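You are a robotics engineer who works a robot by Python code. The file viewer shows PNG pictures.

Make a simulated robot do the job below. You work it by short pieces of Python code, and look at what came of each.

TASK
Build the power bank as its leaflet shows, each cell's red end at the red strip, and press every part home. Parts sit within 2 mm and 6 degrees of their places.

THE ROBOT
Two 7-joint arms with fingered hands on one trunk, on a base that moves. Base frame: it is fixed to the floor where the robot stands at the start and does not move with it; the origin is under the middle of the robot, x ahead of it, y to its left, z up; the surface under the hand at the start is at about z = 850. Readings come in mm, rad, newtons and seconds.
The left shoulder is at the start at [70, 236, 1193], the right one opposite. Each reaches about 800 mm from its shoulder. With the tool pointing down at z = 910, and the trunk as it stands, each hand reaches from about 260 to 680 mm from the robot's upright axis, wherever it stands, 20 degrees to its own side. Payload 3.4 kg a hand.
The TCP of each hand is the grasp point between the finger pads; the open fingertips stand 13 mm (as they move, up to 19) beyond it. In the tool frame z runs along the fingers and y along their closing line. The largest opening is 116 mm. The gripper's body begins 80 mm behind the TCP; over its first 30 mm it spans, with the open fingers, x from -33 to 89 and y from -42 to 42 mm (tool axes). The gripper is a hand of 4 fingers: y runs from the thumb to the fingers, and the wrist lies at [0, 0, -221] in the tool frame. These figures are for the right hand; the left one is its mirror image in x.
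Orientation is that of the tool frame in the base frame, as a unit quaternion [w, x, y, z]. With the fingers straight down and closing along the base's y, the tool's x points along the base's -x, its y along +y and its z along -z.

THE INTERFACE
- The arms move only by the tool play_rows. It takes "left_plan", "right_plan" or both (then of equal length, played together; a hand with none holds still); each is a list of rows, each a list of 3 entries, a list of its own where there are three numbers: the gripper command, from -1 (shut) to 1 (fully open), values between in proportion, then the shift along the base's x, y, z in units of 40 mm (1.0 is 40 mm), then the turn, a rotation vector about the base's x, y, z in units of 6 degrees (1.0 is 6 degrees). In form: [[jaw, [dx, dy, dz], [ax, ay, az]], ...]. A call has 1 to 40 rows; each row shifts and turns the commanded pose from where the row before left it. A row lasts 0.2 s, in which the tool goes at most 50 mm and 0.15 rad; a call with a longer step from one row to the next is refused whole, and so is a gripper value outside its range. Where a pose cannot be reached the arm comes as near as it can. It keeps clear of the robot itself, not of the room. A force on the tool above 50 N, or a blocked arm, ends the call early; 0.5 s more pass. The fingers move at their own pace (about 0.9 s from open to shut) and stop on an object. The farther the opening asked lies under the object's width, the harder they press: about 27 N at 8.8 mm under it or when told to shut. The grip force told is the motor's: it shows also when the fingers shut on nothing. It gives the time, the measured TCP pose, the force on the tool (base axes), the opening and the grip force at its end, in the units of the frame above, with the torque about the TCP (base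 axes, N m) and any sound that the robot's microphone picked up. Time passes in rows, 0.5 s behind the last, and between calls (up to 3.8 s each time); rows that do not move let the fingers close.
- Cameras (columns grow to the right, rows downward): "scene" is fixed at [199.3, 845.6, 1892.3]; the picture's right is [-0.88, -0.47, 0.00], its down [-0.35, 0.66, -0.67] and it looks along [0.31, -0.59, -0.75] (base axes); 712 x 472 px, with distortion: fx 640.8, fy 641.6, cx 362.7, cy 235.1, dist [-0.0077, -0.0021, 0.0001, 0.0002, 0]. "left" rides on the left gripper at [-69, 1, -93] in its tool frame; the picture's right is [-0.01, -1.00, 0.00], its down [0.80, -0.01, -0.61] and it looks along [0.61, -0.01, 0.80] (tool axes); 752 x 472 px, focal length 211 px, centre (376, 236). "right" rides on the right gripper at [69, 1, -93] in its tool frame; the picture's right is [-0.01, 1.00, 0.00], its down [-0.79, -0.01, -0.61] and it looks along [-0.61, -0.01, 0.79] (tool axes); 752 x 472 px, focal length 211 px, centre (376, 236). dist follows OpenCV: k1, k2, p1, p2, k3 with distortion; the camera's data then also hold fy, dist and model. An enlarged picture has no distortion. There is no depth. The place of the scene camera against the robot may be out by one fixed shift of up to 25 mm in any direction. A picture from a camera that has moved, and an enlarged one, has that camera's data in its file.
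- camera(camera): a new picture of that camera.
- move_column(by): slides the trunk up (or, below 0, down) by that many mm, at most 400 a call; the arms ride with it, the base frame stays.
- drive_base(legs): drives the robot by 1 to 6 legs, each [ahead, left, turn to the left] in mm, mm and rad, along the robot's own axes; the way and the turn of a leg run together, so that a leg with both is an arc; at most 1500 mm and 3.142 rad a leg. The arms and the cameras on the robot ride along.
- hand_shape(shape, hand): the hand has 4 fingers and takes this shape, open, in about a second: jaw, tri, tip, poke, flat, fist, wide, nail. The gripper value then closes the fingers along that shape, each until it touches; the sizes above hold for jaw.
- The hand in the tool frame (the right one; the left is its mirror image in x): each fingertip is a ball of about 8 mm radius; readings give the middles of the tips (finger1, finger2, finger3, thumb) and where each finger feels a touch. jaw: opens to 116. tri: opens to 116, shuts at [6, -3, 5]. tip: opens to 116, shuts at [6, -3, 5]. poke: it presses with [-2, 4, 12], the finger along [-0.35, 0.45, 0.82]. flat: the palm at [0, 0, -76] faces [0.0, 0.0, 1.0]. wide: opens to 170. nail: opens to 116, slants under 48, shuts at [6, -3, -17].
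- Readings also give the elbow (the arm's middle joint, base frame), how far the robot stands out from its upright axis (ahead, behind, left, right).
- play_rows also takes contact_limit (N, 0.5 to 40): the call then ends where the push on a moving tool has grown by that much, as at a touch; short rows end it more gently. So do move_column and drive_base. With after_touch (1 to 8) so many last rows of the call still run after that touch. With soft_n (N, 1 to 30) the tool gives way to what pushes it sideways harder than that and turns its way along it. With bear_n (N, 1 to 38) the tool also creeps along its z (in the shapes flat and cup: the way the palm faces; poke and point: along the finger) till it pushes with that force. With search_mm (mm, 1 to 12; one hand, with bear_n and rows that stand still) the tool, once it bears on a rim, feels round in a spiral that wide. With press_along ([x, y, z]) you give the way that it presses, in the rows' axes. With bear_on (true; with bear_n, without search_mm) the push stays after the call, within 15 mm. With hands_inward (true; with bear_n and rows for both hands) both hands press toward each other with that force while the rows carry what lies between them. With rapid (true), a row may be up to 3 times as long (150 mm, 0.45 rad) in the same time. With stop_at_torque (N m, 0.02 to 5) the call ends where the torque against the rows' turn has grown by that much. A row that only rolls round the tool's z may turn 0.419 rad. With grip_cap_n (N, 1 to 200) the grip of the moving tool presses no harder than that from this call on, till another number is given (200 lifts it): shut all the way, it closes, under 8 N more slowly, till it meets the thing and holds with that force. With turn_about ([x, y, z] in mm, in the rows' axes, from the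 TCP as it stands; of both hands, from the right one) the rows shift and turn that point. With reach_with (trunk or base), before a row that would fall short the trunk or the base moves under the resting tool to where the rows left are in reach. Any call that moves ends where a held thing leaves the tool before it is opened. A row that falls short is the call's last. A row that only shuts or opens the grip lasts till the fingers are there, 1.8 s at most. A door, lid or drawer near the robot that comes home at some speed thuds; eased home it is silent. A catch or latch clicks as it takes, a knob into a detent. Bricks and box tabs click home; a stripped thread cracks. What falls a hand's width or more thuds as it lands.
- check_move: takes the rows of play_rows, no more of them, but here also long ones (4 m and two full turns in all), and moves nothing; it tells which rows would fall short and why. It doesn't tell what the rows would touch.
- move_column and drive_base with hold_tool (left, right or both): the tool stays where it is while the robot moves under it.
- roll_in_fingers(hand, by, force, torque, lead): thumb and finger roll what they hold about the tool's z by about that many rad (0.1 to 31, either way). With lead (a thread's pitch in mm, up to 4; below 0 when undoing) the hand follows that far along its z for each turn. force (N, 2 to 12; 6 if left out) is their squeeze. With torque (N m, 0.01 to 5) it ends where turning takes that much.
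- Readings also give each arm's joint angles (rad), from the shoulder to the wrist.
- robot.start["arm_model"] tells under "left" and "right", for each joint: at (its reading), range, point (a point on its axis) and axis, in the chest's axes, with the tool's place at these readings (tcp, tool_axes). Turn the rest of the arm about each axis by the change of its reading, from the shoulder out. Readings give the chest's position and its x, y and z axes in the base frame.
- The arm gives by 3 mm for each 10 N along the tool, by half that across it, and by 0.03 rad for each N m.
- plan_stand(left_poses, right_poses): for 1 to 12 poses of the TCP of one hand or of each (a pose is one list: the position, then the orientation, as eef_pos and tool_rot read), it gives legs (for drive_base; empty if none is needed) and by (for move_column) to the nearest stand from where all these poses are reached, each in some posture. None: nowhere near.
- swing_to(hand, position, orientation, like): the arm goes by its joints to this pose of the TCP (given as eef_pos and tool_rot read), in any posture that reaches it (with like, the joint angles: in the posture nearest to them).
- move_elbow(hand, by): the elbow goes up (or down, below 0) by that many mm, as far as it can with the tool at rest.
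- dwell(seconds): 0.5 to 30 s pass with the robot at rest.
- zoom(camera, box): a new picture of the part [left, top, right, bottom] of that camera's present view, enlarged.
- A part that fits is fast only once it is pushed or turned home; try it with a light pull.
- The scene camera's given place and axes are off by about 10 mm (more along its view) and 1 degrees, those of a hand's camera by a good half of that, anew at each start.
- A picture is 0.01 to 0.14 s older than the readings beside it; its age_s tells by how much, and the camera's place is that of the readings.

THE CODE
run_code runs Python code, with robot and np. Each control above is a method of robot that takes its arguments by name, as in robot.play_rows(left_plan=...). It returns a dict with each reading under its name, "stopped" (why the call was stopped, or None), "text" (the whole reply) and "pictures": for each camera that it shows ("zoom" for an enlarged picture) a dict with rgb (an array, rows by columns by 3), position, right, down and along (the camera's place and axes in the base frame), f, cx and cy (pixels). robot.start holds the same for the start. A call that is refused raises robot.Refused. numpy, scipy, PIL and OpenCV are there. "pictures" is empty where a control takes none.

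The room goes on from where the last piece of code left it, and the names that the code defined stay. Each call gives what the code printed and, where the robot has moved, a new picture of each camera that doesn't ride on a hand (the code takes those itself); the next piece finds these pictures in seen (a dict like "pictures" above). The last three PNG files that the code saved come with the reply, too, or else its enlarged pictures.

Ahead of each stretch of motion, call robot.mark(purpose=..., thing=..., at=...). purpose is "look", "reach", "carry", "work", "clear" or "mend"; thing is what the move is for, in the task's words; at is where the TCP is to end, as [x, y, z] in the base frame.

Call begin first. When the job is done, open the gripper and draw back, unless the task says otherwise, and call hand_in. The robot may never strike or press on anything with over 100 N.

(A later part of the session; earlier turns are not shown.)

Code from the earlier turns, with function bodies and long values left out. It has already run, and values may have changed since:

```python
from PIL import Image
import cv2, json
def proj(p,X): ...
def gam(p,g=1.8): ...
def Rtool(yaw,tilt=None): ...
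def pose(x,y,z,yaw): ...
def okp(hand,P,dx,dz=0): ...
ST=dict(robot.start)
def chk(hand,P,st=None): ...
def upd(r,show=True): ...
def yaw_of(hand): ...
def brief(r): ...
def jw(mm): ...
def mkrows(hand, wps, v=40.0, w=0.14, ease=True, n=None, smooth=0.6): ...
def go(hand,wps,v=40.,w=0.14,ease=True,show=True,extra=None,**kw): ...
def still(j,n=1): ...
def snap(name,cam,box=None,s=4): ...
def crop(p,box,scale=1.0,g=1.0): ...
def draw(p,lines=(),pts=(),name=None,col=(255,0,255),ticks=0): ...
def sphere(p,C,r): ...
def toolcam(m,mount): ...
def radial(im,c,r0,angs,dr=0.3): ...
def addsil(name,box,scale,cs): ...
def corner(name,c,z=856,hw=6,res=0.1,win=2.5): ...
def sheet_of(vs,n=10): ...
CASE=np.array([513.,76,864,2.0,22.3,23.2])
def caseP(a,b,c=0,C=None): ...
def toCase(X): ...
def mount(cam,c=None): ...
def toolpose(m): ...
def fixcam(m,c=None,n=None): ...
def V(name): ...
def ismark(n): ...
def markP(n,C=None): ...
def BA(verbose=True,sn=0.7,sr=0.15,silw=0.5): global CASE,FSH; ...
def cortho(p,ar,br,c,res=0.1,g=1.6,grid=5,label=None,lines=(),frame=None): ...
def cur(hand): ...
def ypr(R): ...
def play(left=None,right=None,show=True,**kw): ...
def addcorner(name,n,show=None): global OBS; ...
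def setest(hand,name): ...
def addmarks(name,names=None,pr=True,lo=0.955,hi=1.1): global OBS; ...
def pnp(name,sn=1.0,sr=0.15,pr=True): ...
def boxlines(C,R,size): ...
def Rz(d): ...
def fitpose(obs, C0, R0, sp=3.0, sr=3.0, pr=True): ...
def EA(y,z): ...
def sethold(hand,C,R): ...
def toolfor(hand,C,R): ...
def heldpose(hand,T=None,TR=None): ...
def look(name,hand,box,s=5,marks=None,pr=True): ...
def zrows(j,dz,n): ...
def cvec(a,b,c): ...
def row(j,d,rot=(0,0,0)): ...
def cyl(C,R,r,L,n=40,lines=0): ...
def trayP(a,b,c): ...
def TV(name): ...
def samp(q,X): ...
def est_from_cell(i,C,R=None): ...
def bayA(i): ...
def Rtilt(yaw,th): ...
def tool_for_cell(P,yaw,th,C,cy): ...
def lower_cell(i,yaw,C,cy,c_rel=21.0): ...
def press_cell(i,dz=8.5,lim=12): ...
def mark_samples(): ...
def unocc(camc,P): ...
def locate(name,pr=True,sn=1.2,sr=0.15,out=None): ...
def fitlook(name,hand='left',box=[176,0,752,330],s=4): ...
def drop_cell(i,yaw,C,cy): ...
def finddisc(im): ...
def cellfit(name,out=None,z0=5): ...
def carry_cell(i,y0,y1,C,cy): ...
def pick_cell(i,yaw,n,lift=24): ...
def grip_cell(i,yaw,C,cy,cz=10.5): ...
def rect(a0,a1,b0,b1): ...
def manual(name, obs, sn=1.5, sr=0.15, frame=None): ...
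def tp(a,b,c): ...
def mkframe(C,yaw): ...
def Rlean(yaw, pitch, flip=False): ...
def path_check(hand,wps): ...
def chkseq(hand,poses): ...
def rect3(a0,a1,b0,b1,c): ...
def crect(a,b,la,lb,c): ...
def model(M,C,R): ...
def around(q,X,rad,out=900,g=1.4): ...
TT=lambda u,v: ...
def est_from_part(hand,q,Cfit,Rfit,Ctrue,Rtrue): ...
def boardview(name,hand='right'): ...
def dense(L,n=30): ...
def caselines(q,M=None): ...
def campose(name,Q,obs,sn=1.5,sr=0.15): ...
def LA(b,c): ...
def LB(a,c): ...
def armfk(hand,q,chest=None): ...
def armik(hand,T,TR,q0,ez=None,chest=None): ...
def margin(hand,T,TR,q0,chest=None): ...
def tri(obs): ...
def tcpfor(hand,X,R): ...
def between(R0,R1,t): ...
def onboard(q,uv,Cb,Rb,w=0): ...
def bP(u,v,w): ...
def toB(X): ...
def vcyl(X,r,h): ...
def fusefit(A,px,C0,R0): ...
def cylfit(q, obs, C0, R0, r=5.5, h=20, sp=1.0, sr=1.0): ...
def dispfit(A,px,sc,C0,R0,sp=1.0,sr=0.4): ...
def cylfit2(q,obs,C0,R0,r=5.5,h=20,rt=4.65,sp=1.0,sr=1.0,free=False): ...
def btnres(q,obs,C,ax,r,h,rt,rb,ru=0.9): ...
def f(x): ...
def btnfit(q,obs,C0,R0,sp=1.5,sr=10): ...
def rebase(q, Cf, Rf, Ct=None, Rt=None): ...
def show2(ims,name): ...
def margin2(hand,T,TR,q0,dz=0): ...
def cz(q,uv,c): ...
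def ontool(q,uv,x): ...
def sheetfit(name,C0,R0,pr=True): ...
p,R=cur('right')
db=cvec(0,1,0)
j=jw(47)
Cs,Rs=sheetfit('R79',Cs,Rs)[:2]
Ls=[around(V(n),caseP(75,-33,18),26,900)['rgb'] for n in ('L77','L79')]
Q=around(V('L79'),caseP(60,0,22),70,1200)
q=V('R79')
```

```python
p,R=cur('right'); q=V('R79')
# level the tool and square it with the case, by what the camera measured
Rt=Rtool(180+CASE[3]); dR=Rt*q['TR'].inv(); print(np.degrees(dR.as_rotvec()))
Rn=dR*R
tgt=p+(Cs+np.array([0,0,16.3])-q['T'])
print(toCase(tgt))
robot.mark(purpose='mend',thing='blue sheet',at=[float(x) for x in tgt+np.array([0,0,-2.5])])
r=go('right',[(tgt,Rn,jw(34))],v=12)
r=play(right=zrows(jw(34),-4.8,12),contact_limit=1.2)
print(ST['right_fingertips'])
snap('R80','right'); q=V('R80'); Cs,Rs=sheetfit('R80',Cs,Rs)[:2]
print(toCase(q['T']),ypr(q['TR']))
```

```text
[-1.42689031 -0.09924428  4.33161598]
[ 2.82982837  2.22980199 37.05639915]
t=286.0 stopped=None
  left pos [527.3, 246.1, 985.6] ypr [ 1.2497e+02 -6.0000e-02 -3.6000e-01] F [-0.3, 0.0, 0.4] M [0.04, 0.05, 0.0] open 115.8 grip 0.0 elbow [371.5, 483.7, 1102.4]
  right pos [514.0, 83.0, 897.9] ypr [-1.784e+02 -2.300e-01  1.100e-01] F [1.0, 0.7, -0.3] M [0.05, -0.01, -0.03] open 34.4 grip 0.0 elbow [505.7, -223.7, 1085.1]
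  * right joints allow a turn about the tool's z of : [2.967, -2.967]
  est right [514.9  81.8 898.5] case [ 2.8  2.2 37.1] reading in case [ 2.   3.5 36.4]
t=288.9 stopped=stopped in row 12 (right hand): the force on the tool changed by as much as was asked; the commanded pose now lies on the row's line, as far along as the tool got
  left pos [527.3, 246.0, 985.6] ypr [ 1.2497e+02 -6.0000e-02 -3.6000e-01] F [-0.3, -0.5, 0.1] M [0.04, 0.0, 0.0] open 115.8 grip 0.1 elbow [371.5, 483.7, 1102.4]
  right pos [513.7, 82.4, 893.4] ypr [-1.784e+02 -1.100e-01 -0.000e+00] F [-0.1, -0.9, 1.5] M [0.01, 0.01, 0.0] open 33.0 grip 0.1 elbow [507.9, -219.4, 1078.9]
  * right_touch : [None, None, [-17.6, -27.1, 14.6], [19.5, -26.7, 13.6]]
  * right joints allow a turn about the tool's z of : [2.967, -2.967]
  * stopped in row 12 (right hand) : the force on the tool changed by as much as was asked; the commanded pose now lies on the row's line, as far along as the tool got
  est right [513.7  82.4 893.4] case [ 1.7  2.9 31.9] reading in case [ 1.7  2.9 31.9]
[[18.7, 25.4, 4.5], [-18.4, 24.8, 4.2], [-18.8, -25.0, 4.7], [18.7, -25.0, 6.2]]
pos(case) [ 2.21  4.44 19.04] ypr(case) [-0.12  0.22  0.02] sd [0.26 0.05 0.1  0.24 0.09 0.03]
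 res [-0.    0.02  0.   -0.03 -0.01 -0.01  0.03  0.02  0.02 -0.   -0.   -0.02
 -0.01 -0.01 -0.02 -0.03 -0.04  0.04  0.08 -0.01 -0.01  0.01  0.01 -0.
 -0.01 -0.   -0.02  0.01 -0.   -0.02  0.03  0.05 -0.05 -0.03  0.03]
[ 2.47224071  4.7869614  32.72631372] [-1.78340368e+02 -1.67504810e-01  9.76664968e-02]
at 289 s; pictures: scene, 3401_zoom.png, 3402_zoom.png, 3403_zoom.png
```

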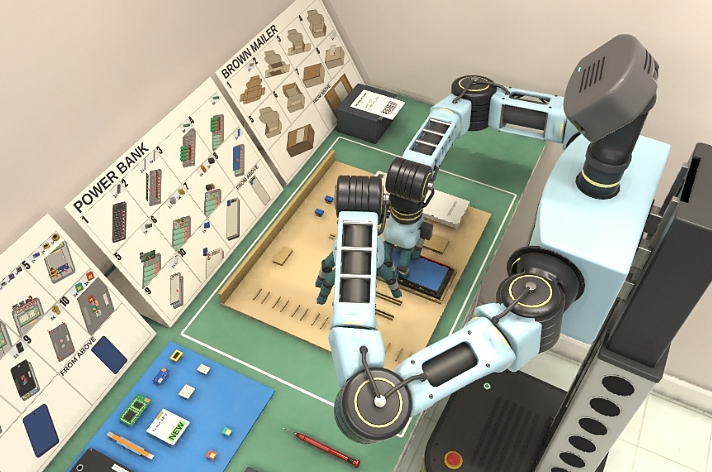

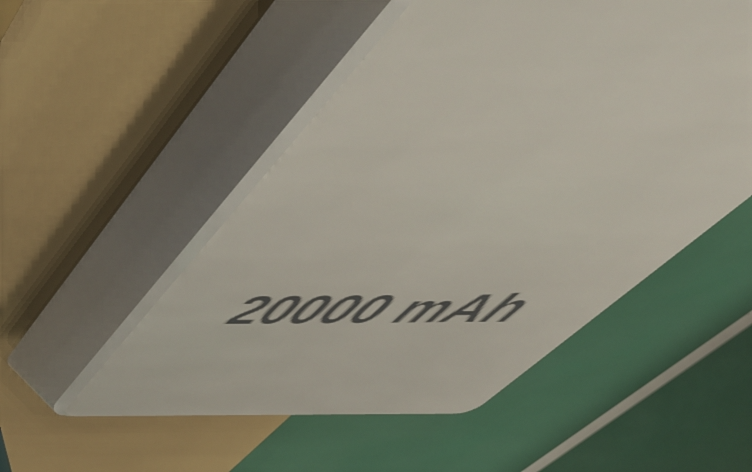

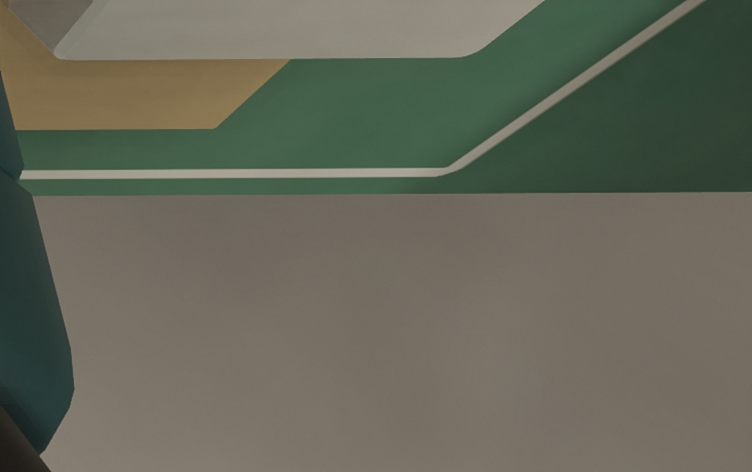

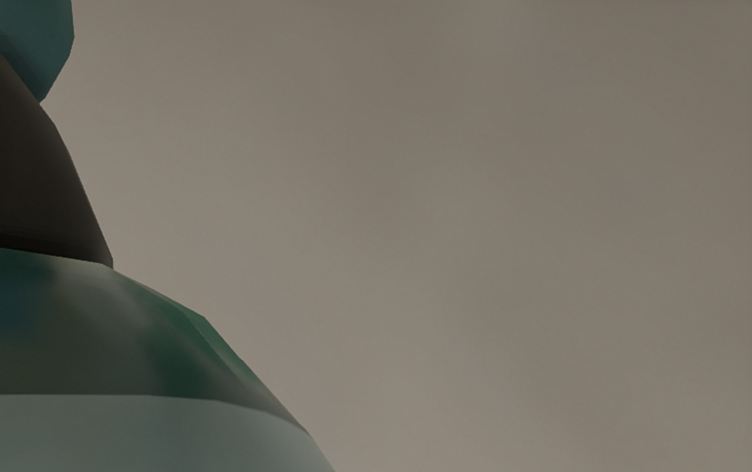

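```python
p,R=cur('right'); d=cvec(-1.1,-2.6,0)
robot.mark(purpose='mend',thing='blue sheet',at=[float(x) for x in p+d])
j=jw(34)
r=play(right=[row(j,d/3+[0,0,-0.25]),row(j,d/3),row(j,d/3)])
snap('R81','right'); snap('L81','left'); q=V('R81'); Cs,Rs=sheetfit('R81',Cs+d*0.7,Rs)[:2]
print(toCase(q['T']),ypr(q['TR']))
show2([cortho(q,(-100,110),(-55,55),19,0.2,1.4,10),cortho(q,(30,95),(-48,-24),10.1,0.07,1.8,2),cortho(q,(30,95),(-48,-24),20,0.07,1.8,2),cortho(q,(30,95),(24,48),20,0.07,1.8,2)],'b.png')
```

```text
t=289.8 stopped=None
  left pos [527.2, 246.1, 985.6] ypr [ 1.2497e+02 -6.0000e-02 -3.6000e-01] F [0.4, 0.5, 0.7] M [0.06, 0.01, -0.01] open 115.8 grip 0.0 elbow [371.5, 483.7, 1102.4]
  right pos [514.0, 81.4, 894.1] ypr [-1.784e+02 -1.100e-01 -0.000e+00] F [-0.3, 0.0, 0.5] M [0.01, 0.02, -0.01] open 33.9 grip 0.1 elbow [509.3, -220.4, 1080.7]
  * right_touch : [None, None, [-16.9, -28.1, 14.6], None]
  * right joints allow a turn about the tool's z of : [2.967, -2.967]
  est right [512.7  79.8 893.2] case [ 0.6  0.3 31.7] reading in case [ 1.9  1.9 32.6]
pos(case) [ 2.4   4.38 18.81] ypr(case) [-0.11  0.13 -0.  ] sd [0.26 0.05 0.1  0.23 0.09 0.03]
 res [-0.02  0.01  0.03 -0.01 -0.   -0.01  0.    0.02  0.01 -0.01 -0.02  0.
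  0.    0.01 -0.03  0.05 -0.03 -0.    0.04 -0.02 -0.02 -0.    0.01 -0.01
  0.02  0.01 -0.01 -0.   -0.04 -0.02  0.02  0.07  0.03 -0.05 -0.02]
[ 2.35262229  2.77191572 32.48838224] [-1.78378947e+02 -1.34937746e-01  1.48510664e-02]
at 290 s; pictures: scene, b.png
```

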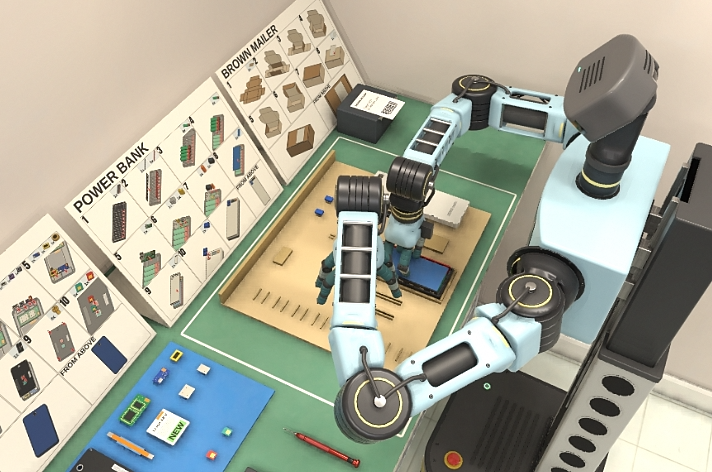

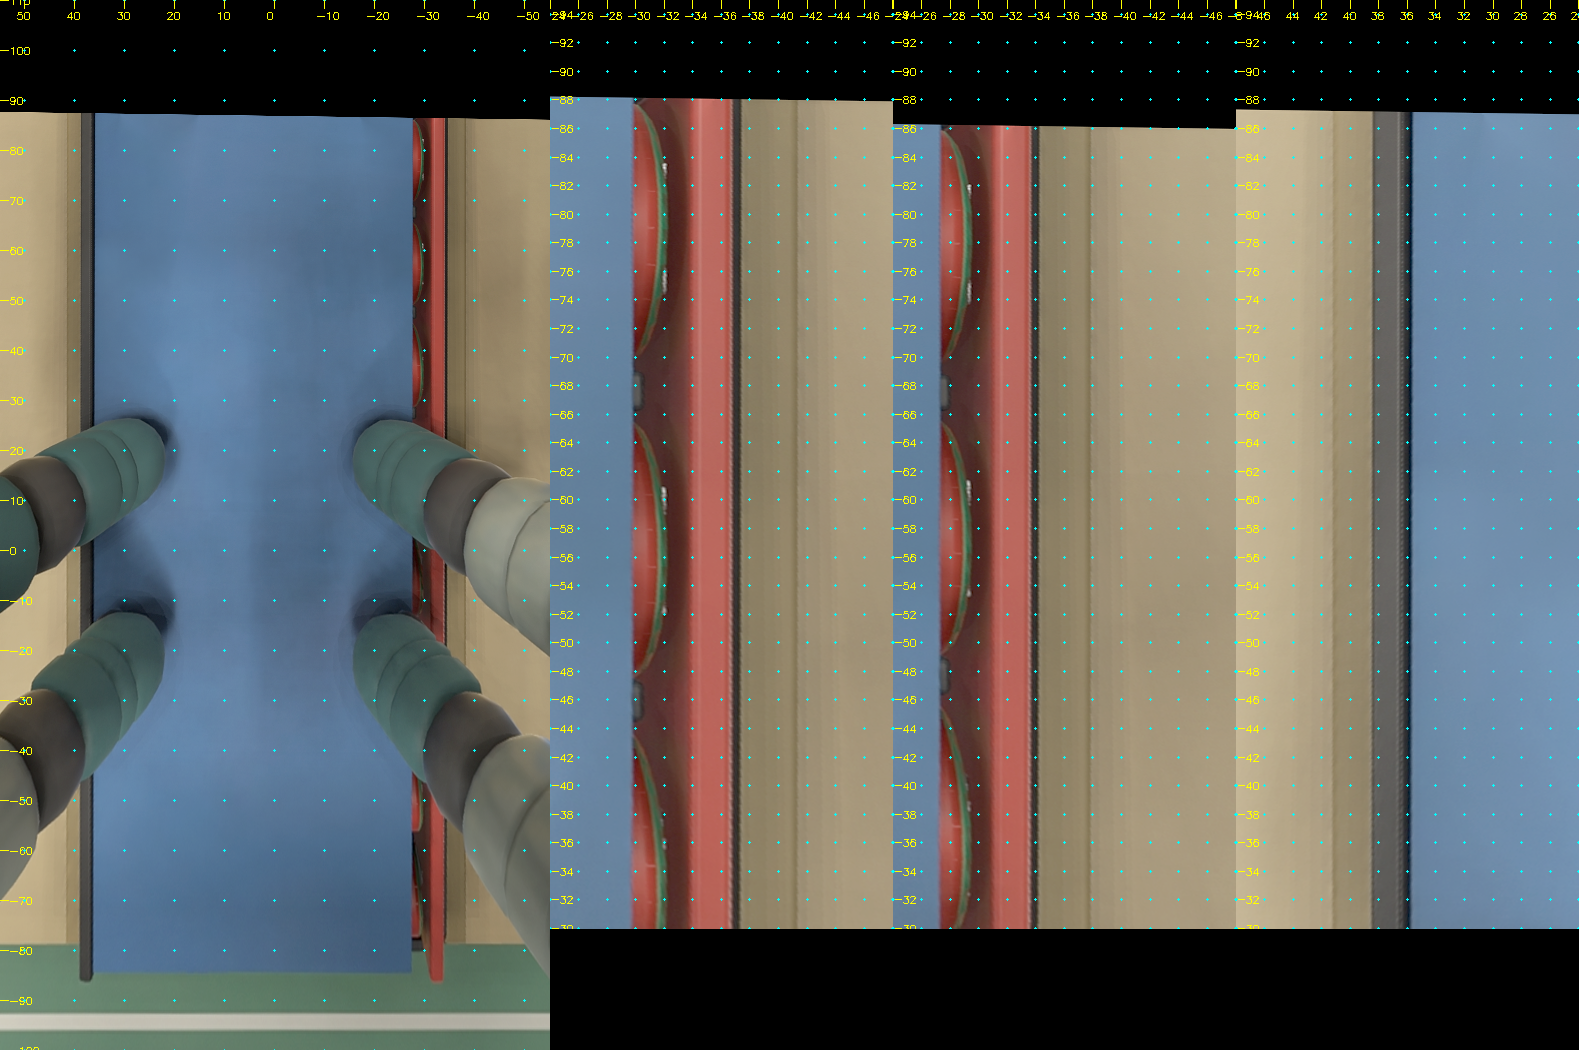

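```python
p,R=cur('right'); d=cvec(-0.5,-0.7,0)
robot.mark(purpose='mend',thing='strips',at=[float(x) for x in p+d+np.array([0,0,-3.5])])
j=jw(34); J=jw(84)
rows=[row(j,[0,0,3]),row(j,d/2+[0,0,4]),row(jw(50),d/2+[0,0,1]),row(jw(66),[0,0,0]),row(J,[0,0,0]),row(J,[0,0,-2]),row(J,[0,0,-3.5]),row(J,[0,0,-3.5]),row(J,[0,0,-2.5])]
r=play(right=rows,contact_limit=3)
print(ST['right_fingertips'])
snap('R82','right'); snap('L82','left'); q=V('R82'); Cs,Rs=sheetfit('R82',Cs,Rs)[:2]
print(toCase(q['T']),ypr(q['TR']))
show2([cortho(q,(-100,110),(-65,65),20,0.2,1.4,10), around(V('L82'),caseP(40,10,22),70,1100)['rgb']],'a.png')
```

```text
t=292.9 stopped=None
  left pos [527.3, 246.1, 985.6] ypr [ 1.2497e+02 -6.0000e-02 -3.6000e-01] F [-0.3, -0.3, 0.2] M [0.01, -0.03, -0.03] open 115.8 grip 0.0 elbow [371.5, 483.7, 1102.4]
  right pos [512.5, 78.3, 891.0] ypr [-1.784e+02 -1.200e-01  1.100e-01] F [0.9, -0.5, 0.1] M [0.03, -0.04, 0.0] open 83.9 grip 0.2 elbow [506.7, -222.7, 1083.2]
  * right joints allow a turn about the tool's z of : [2.967, -2.967]
  est right [512.2  79.  889.6] case [ 0.1 -0.4 28.2] reading in case [ 0.3 -1.2 29.5]
[[19.1, 49.2, 5.1], [-19.2, 49.9, 5.2], [-19.0, -49.2, 3.5], [19.1, -49.7, 4.8]]
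pos(case) [ 1.86  4.12 19.24] ypr(case) [-0.04  0.23  0.03] sd [0.27 0.05 0.1  0.24 0.09 0.03]
 res [-0.   -0.01  0.01 -0.   -0.    0.01  0.   -0.01  0.    0.02  0.01 -0.02
 -0.01 -0.04 -0.01 -0.03  0.02  0.08 -0.02 -0.01  0.04  0.   -0.01 -0.01
 -0.   -0.01 -0.01  0.06 -0.07 -0.03  0.03  0.05 -0.04]
[ 1.30694188  0.80065655 29.77785587] [-1.78306148e+02 -1.28522652e-01  2.11179467e-01]
at 293 s; pictures: scene, a.png
```

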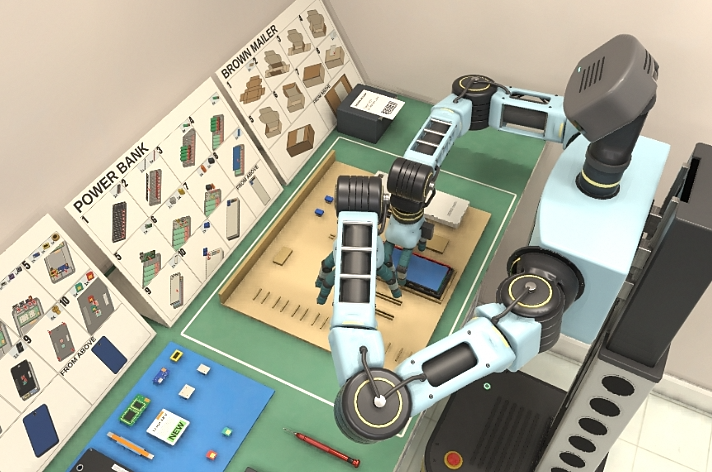

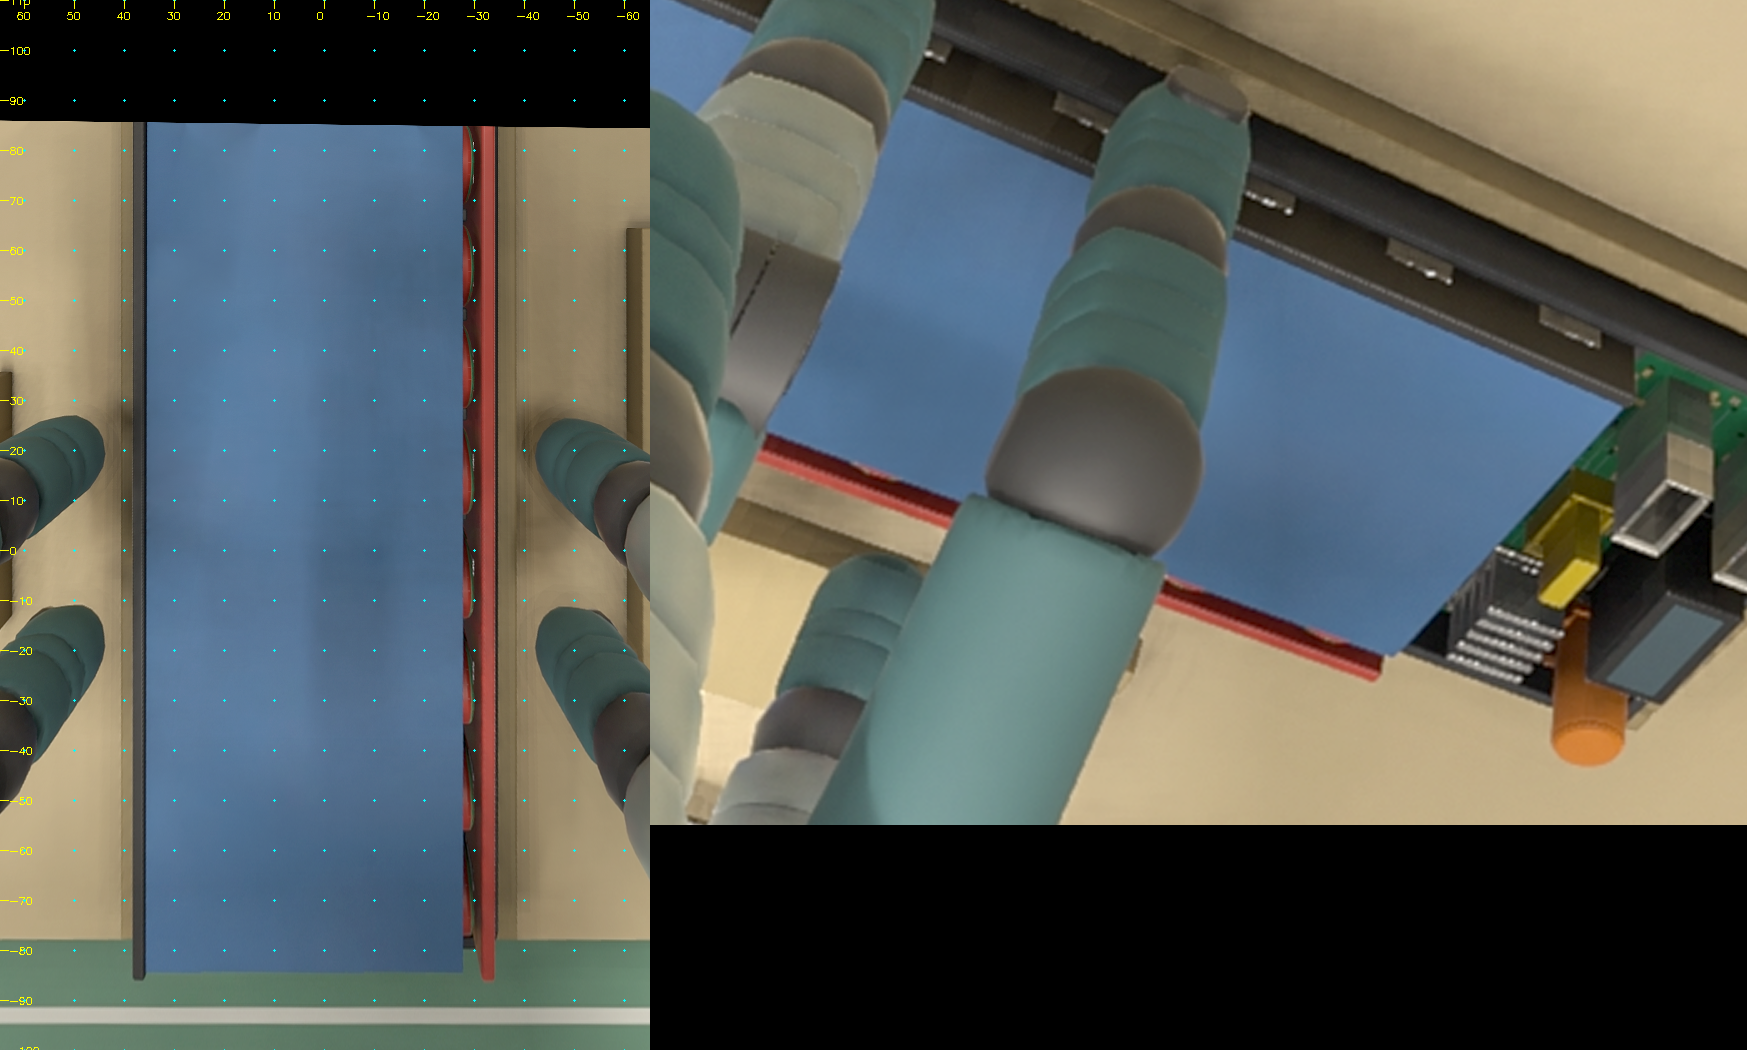

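```python
p,R=cur('right')
robot.mark(purpose='mend',thing='strips',at=[float(x) for x in p+np.array([0,0,-1.5])])
J=jw(84)
r=play(right=[row(J,cvec(0,0.4,0)+[0,0,-1.5]),row(jw(78),[0,0,0]),row(jw(73),[0,0,0]),row(jw(68),[0,0,0]),row(jw(63),[0,0,0])],grip_cap_n=4)
print(ST['right_fingertips'])
snap('R83','right'); snap('L83','left'); q=V('R83'); Cs,Rs=sheetfit('R83',Cs,Rs)[:2]
print(toCase(q['T']),ypr(q['TR']))
show2([cortho(q,(-100,110),(-55,55),19,0.2,1.4,10),cortho(q,(30,95),(-48,-24),10.1,0.07,1.8,2),cortho(q,(30,95),(-48,-24),20,0.07,1.8,2),cortho(q,(30,95),(24,48),20,0.07,1.8,2)],'b.png')
```

```text
t=294.8 stopped=None
  left pos [527.2, 246.2, 985.6] ypr [ 1.2497e+02 -6.0000e-02 -3.6000e-01] F [0.6, 0.3, -0.6] M [0.0, -0.02, 0.02] open 115.8 grip 0.1 elbow [371.5, 483.7, 1102.4]
  right pos [513.1, 79.6, 889.3] ypr [-1.784e+02 -1.100e-01 -0.000e+00] F [-0.1, 0.6, 1.8] M [0.05, 0.01, -0.04] open 62.8 grip 2.1 elbow [509.2, -224.3, 1083.2]
  * left_mean force : [0.01, 0.01, -0.23]
  * right_mean force : [0.1, 0.38, 0.26]
  * right_touch : [[18.5, 34.9, 8.4], [-19.4, 33.7, 8.6], [-19.5, -35.4, 8.9], [18.8, -34.5, 9.6]]
  * right joints allow a turn about the tool's z of : [2.967, -2.967]
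  est right [512.2  79.4 888.2] case [ 0.1 -0.  26.7] reading in case [ 1.   0.1 27.8]
[[19.6, 39.3, 4.0], [-19.3, 39.0, 4.6], [-19.2, -40.3, 5.3], [19.2, -40.1, 3.0]]
pos(case) [ 2.62  1.11 19.56] ypr(case) [0.02 0.23 0.04] sd [0.26 0.05 0.1  0.23 0.09 0.03]
 res [ 0.02  0.   -0.01 -0.01  0.01 -0.02 -0.    0.    0.01  0.02 -0.01  0.01
 -0.   -0.01 -0.01  0.01  0.01 -0.01 -0.    0.   -0.01 -0.    0.01  0.
 -0.    0.01 -0.01  0.02 -0.04  0.01  0.08 -0.07 -0.01  0.02]
[ 1.95378455  0.67667081 28.91189595] [-1.78339161e+02 -1.55724889e-01  1.12781180e-01]
at 295 s; pictures: scene, b.png
```

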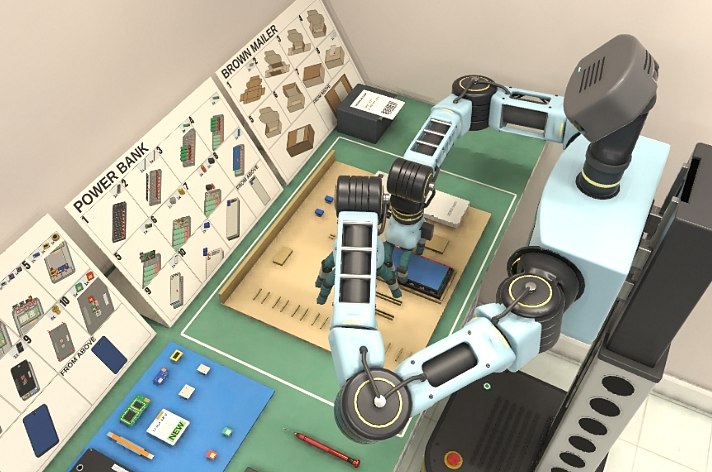

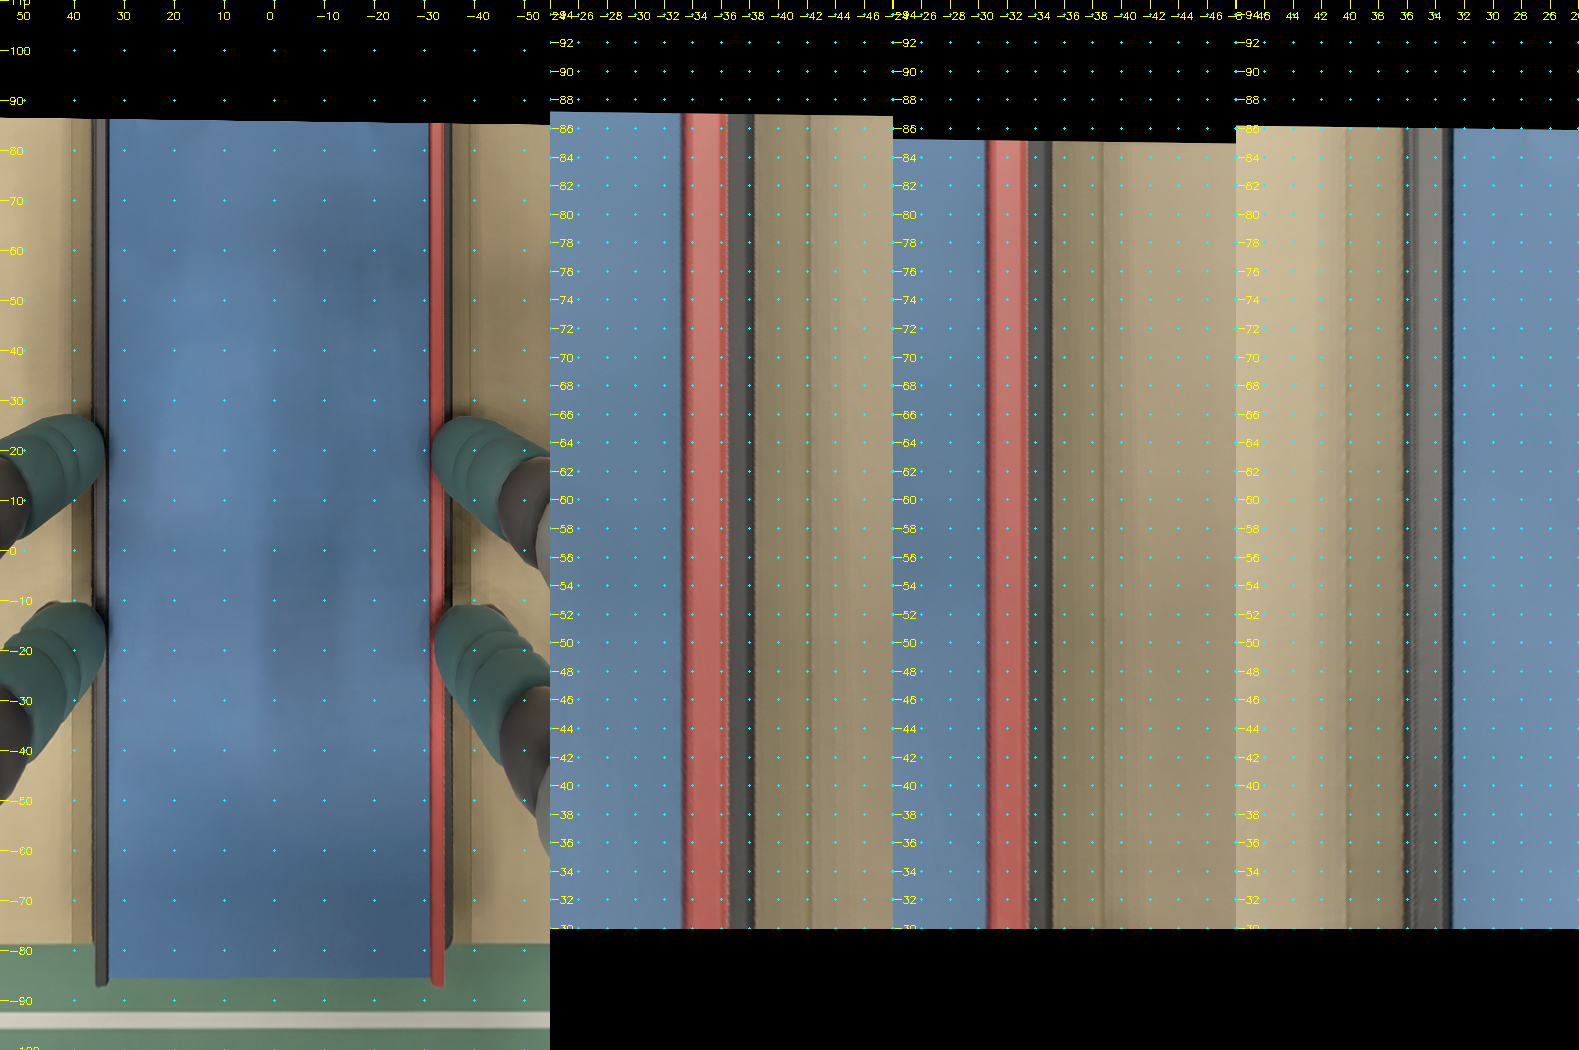

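```python
p,R=cur('right')
robot.mark(purpose='mend',thing='strips',at=[float(x) for x in p+np.array([0,0,2])])
r=play(right=[row(jw(67),[0,0,0]),row(jw(71),[0,0,1]),row(jw(71),cvec(-0.4,0.2,0)+[0,0,3]),row(jw(66),[0,0,3]),row(jw(58),[0,0,0]),row(jw(58),[0,0,0])],grip_cap_n=12)
r=play(right=zrows(jw(58),-11,10),contact_limit=14)
print(ST['right_fingertips'])
snap('R84','right'); snap('L84','left'); q=V('R84'); Cs,Rs=sheetfit('R84',Cs,Rs)[:2]
print(toCase(q['T']),ypr(q['TR']))
show2([cortho(q,(-100,110),(-55,55),19,0.2,1.4,10),cortho(q,(30,95),(-48,-24),10.1,0.07,1.8,2),cortho(q,(30,95),(-48,-24),20,0.07,1.8,2),cortho(q,(30,95),(24,48),20,0.07,1.8,2)],'b.png')
```

```text
t=296.7 stopped=None
  left pos [527.3, 246.1, 985.6] ypr [ 1.2497e+02 -6.0000e-02 -3.6000e-01] F [-0.2, 0.0, -0.1] M [-0.03, -0.05, 0.0] open 115.8 grip 0.1 elbow [371.5, 483.7, 1102.4]
  right pos [512.8, 79.9, 895.2] ypr [-1.784e+02 -1.200e-01  1.100e-01] F [-0.1, 0.4, 0.4] M [0.0, -0.04, 0.0] open 58.1 grip 0.0 elbow [507.9, -222.8, 1086.4]
  * left_mean force : [-0.17, -0.01, -0.2]
  * right_mean force : [-0.24, 0.14, 0.09]
  * right joints allow a turn about the tool's z of : [2.967, -2.967]
  est right [511.8  79.6 895.2] case [-0.3  0.2 33.7] reading in case [ 0.7  0.4 33.7]
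t=299.3 stopped=stopped in row 10 (right hand): the force on the tool changed by as much as was asked; the commanded pose now lies on the row's line, as far along as the tool got
  left pos [527.3, 246.1, 985.6] ypr [ 1.2497e+02 -6.0000e-02 -3.6000e-01] F [-0.1, -0.4, 0.4] M [0.0, -0.05, 0.0] open 115.8 grip 0.0 elbow [371.5, 483.7, 1102.4]
  right pos [512.8, 79.5, 893.3] ypr [-178.28    0.      0.  ] F [-0.2, -0.2, 2.9] M [0.01, 0.0, -0.01] open 58.3 grip 0.1 elbow [508.1, -221.4, 1080.4]
  * right_touch : [[19.0, 35.6, 12.4], [-19.2, 36.0, 12.7], [-19.5, -36.0, 13.1], [19.1, -35.9, 11.9]]
  * right joints allow a turn about the tool's z of : [2.967, -2.967]
  * heard : snap, snap
  * stopped in row 10 (right hand) : the force on the tool changed by as much as was asked; the commanded pose now lies on the row's line, as far along as the tool got
  est right [512.8  79.5 893.3] case [ 0.7  0.  31.8] reading in case [ 0.7  0.  31.8]
[[19.0, 36.6, 5.1], [-18.8, 37.2, 4.9], [-19.0, -36.3, 5.0], [18.7, -36.3, 5.0]]
pos(case) [ 1.37  0.74 17.92] ypr(case) [ 0.03  0.21 -0.1 ] sd [0.26 0.05 0.1  0.23 0.09 0.03]
 res [ 0.08 -0.01 -0.01 -0.02 -0.02 -0.03  0.02  0.01 -0.02  0.    0.    0.
  0.01 -0.06  0.06 -0.    0.02 -0.02 -0.01  0.02 -0.02 -0.    0.   -0.01
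 -0.01  0.01  0.07 -0.04 -0.05 -0.01 -0.01  0.02  0.02]
[ 0.13532946  0.40863084 29.96736092] [-1.78257130e+02 -3.33805480e-02 -5.02425152e-02]
at 299 s; pictures: scene, b.png
```

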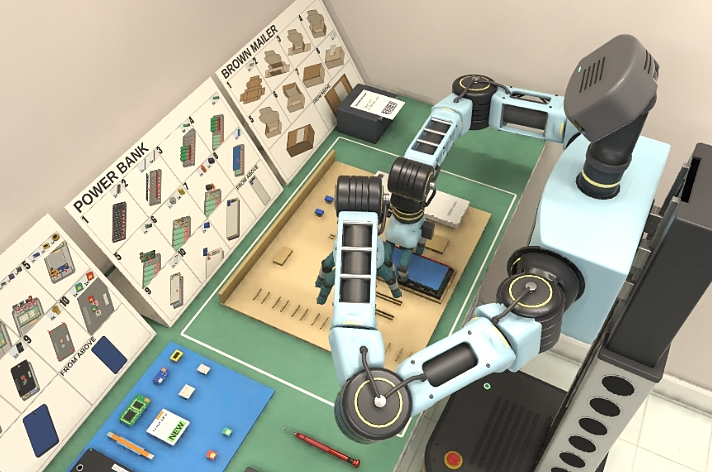

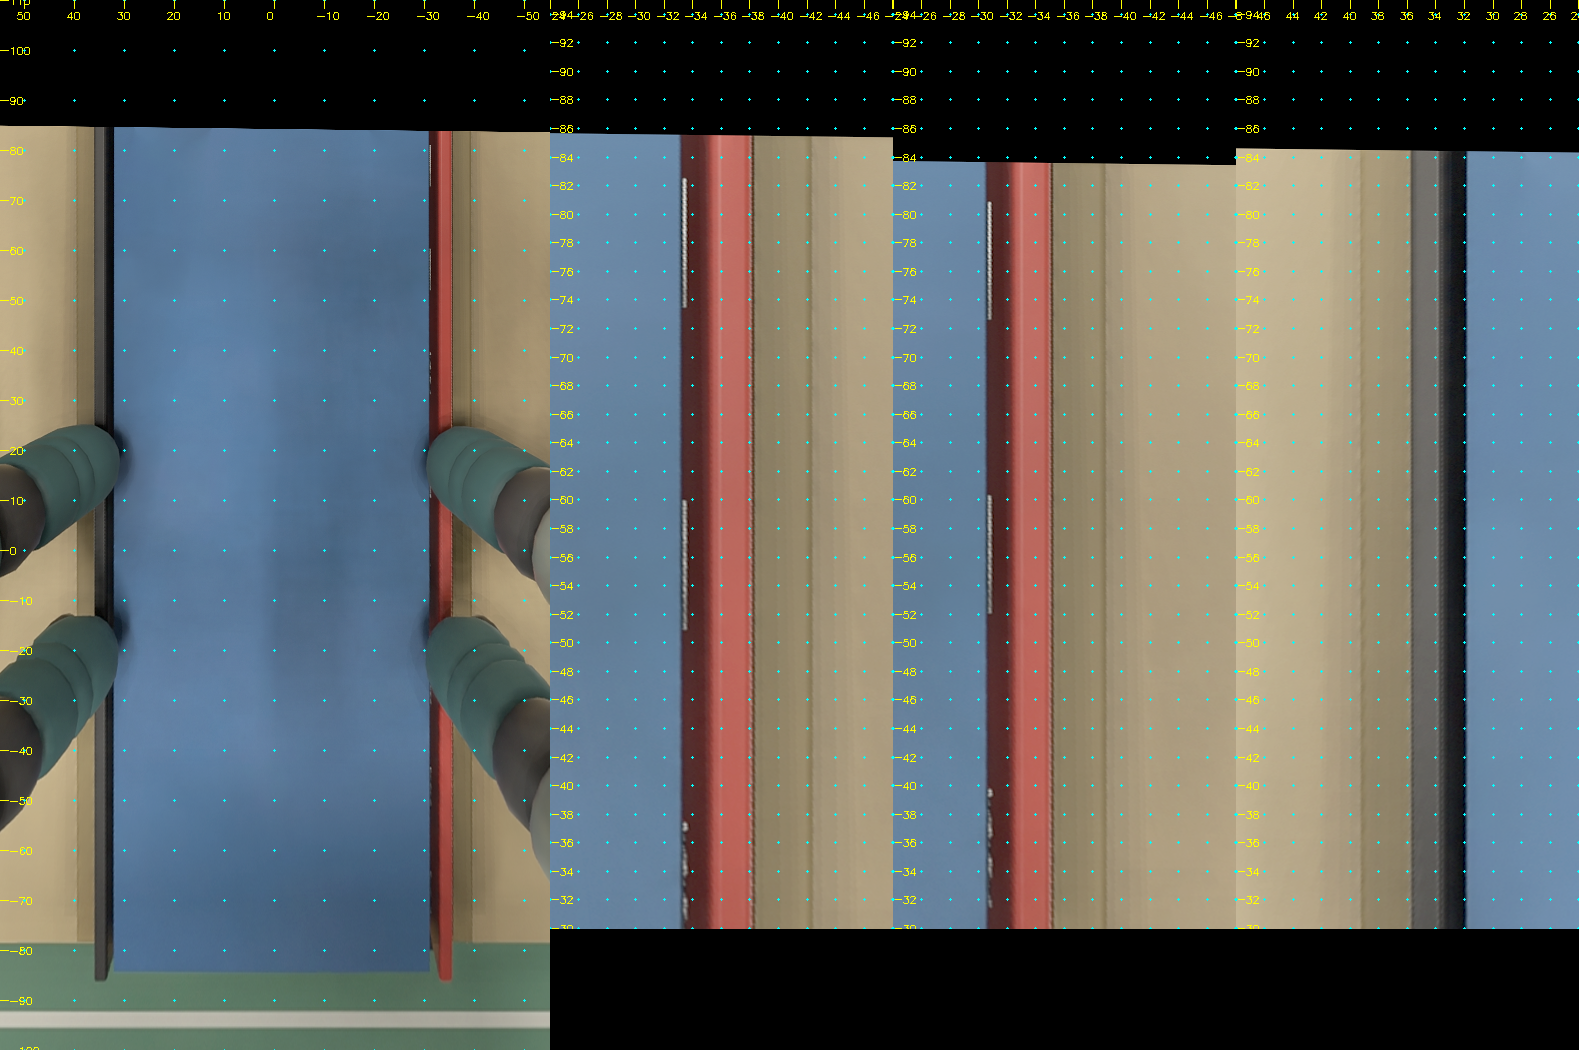

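```python
p,R=cur('right')
robot.mark(purpose='work',thing='blue sheet',at=[float(x) for x in p+np.array([0,0,-1])])
r=play(right=[row(jw(58),[0,0,3]),row(jw(58),[0,0,3]),row(jw(44),[0,0,0.5]),row(jw(30),[0,0,0]),row(jw(20),[0,0,-1.5])])
r=play(right=zrows(jw(20),-11,9),contact_limit=9)
print(ST['right_fingertips'])
snap('R85','right'); snap('L85','left'); q=V('R85'); Cs,Rs=sheetfit('R85',Cs,Rs)[:2]
print(toCase(q['T']),ypr(q['TR']))
show2([cortho(q,(-100,110),(-55,55),19,0.2,1.4,10), around(V('L85'),caseP(60,0,22),70,1100)['rgb']],'a.png')
```

```text
t=302.3 stopped=None
  left pos [527.3, 246.1, 985.6] ypr [ 1.2497e+02 -6.0000e-02 -3.6000e-01] F [-1.1, 0.2, -0.5] M [0.0, 0.0, -0.01] open 115.8 grip 0.1 elbow [371.5, 483.7, 1102.4]
  right pos [511.8, 80.3, 896.9] ypr [-1.7828e+02 -1.1000e-01 -0.0000e+00] F [-0.2, -0.3, 0.6] M [0.02, 0.03, -0.02] open 19.4 grip 0.1 elbow [508.1, -221.8, 1085.0]
  * right joints allow a turn about the tool's z of : [2.967, -2.967]
  est right [512.8  79.5 898.3] case [ 0.7  0.  36.8] reading in case [-0.3  0.8 35.4]
t=304.2 stopped=stopped in row 7 (right hand): the force on the tool changed by as much as was asked; the commanded pose now lies on the row's line, as far along as the tool got
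  left pos [527.3, 246.2, 985.5] ypr [ 1.2497e+02 -6.0000e-02 -3.6000e-01] F [0.7, -0.6, -0.1] M [-0.01, 0.03, 0.0] open 115.8 grip 0.1 elbow [371.5, 483.7, 1102.4]
  right pos [513.0, 81.0, 895.0] ypr [-1.7828e+02 -1.2000e-01  1.1000e-01] F [0.2, -0.1, 3.6] M [-0.01, 0.04, 0.01] open 19.9 grip 0.1 elbow [507.1, -222.7, 1082.2]
  * right_touch : [[18.9, 20.5, 13.8], [-18.8, 19.1, 14.7], [-19.4, -20.2, 14.5], None]
  * right joints allow a turn about the tool's z of : [2.967, -2.967]
  * stopped in row 7 (right hand) : the force on the tool changed by as much as was asked; the commanded pose now lies on the row's line, as far along as the tool got
  est right [513.  81. 895.] case [ 0.9  1.5 33.5] reading in case [ 0.9  1.5 33.5]
[[18.7, 17.3, 5.2], [-19.3, 18.2, 5.3], [-19.5, -17.4, 4.9], [18.7, -16.8, 3.9]]
pos(case) [ 1.36  1.26 18.26] ypr(case) [0.   0.18 0.06] sd [0.27 0.05 0.1  0.24 0.09 0.03]
 res [ 0.07 -0.01 -0.04 -0.05 -0.03  0.06  0.02 -0.    0.01 -0.01 -0.01 -0.
  0.    0.   -0.04  0.    0.02  0.04 -0.03  0.03 -0.    0.    0.01 -0.02
 -0.01  0.    0.02  0.01  0.02 -0.07 -0.02  0.04  0.01]
[ 0.65374527  1.65986908 31.96226194] [-1.78280679e+02 -1.14466177e-01  1.08152827e-01]
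at 304 s; pictures: scene, a.png
```

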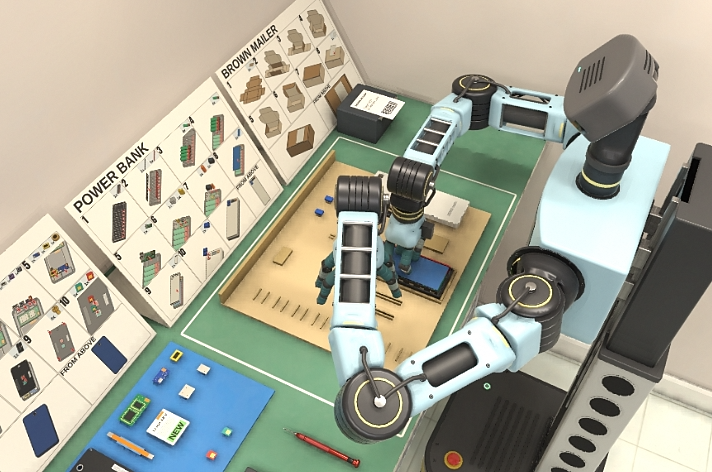

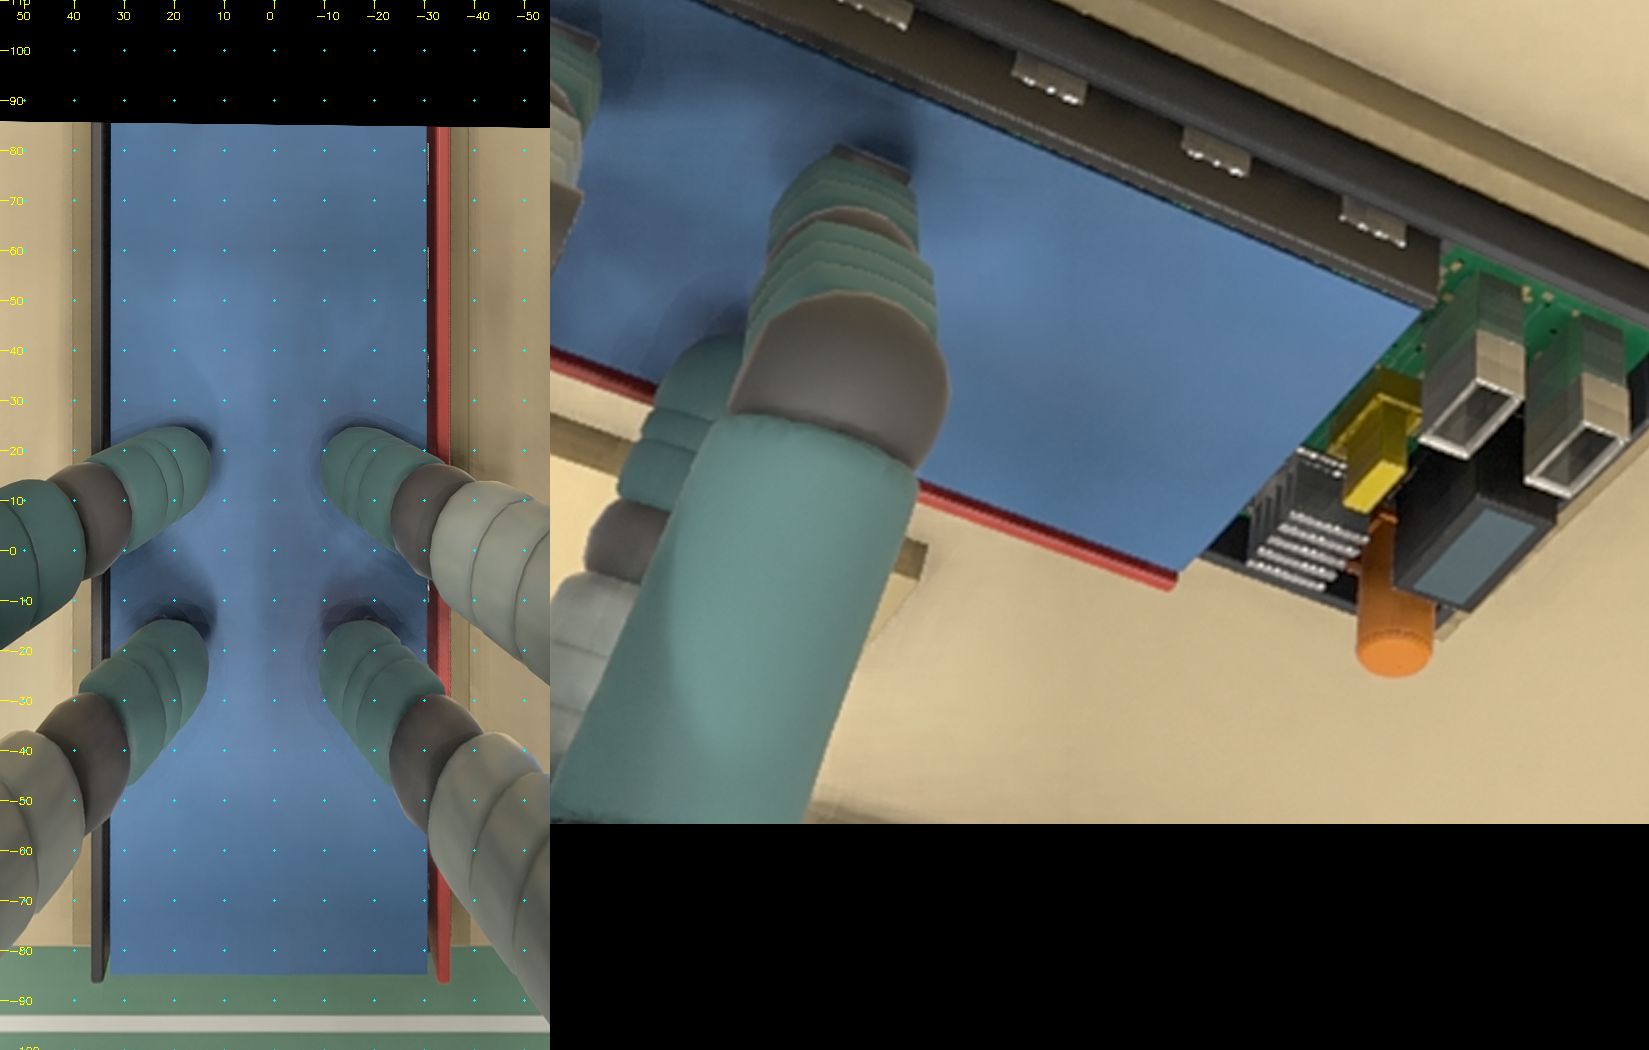

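```python
def reg(A,B,box):
    # shift of B against A in a box of fixed things
    x0,y0,x1,y1=box
    a=cv2.cvtColor(A,cv2.COLOR_RGB2GRAY).astype(np.float32); b=cv2.cvtColor(B,cv2.COLOR_RGB2GRAY).astype(np.float32)
    w=np.eye(2,3,dtype=np.float32); m=np.zeros(a.shape,np.uint8); m[y0:y1,x0:x1]=1
    cc,w=cv2.findTransformECC(a[y0:y1,x0:x1],b[y0:y1,x0:x1],w,cv2.MOTION_TRANSLATION,(3,200,1e-6),None,5)
    return w[:,2],cc
A=around(V('L77'),caseP(80,0,20),50,1500); 
B=dict(V('L85')); 
uv=proj(V('L77'),caseP(80,0,20)); dd=(caseP(80,0,20)-V('L77')['position'])@V('L77')['along']; h=50*V('L77')['f']/dd
B=crop(V('L85'),[uv[0]-h,uv[1]-h*0.75,uv[0]+h,uv[1]+h*0.75],1500/(2*h),1.4)
s,cc=reg(A['rgb'],B['rgb'],(1050,380,1450,750)); print(s,cc)
Bw=cv2.warpAffine(B['rgb'],np.array([[1,0,s[0]],[0,1,s[1]]],np.float32),B['rgb'].shape[1::-1],flags=cv2.INTER_CUBIC|cv2.WARP_INVERSE_MAP)
g=lambda i:cv2.cvtColor(i,cv2.COLOR_RGB2GRAY)
Image.fromarray(gam(np.dstack([g(A['rgb']),g(Bw),g(Bw)]),1.3)).save('a.png')
```

```text
[-4.450485   5.9735026] 0.99148556408179
at 304 s; pictures: a.png
```

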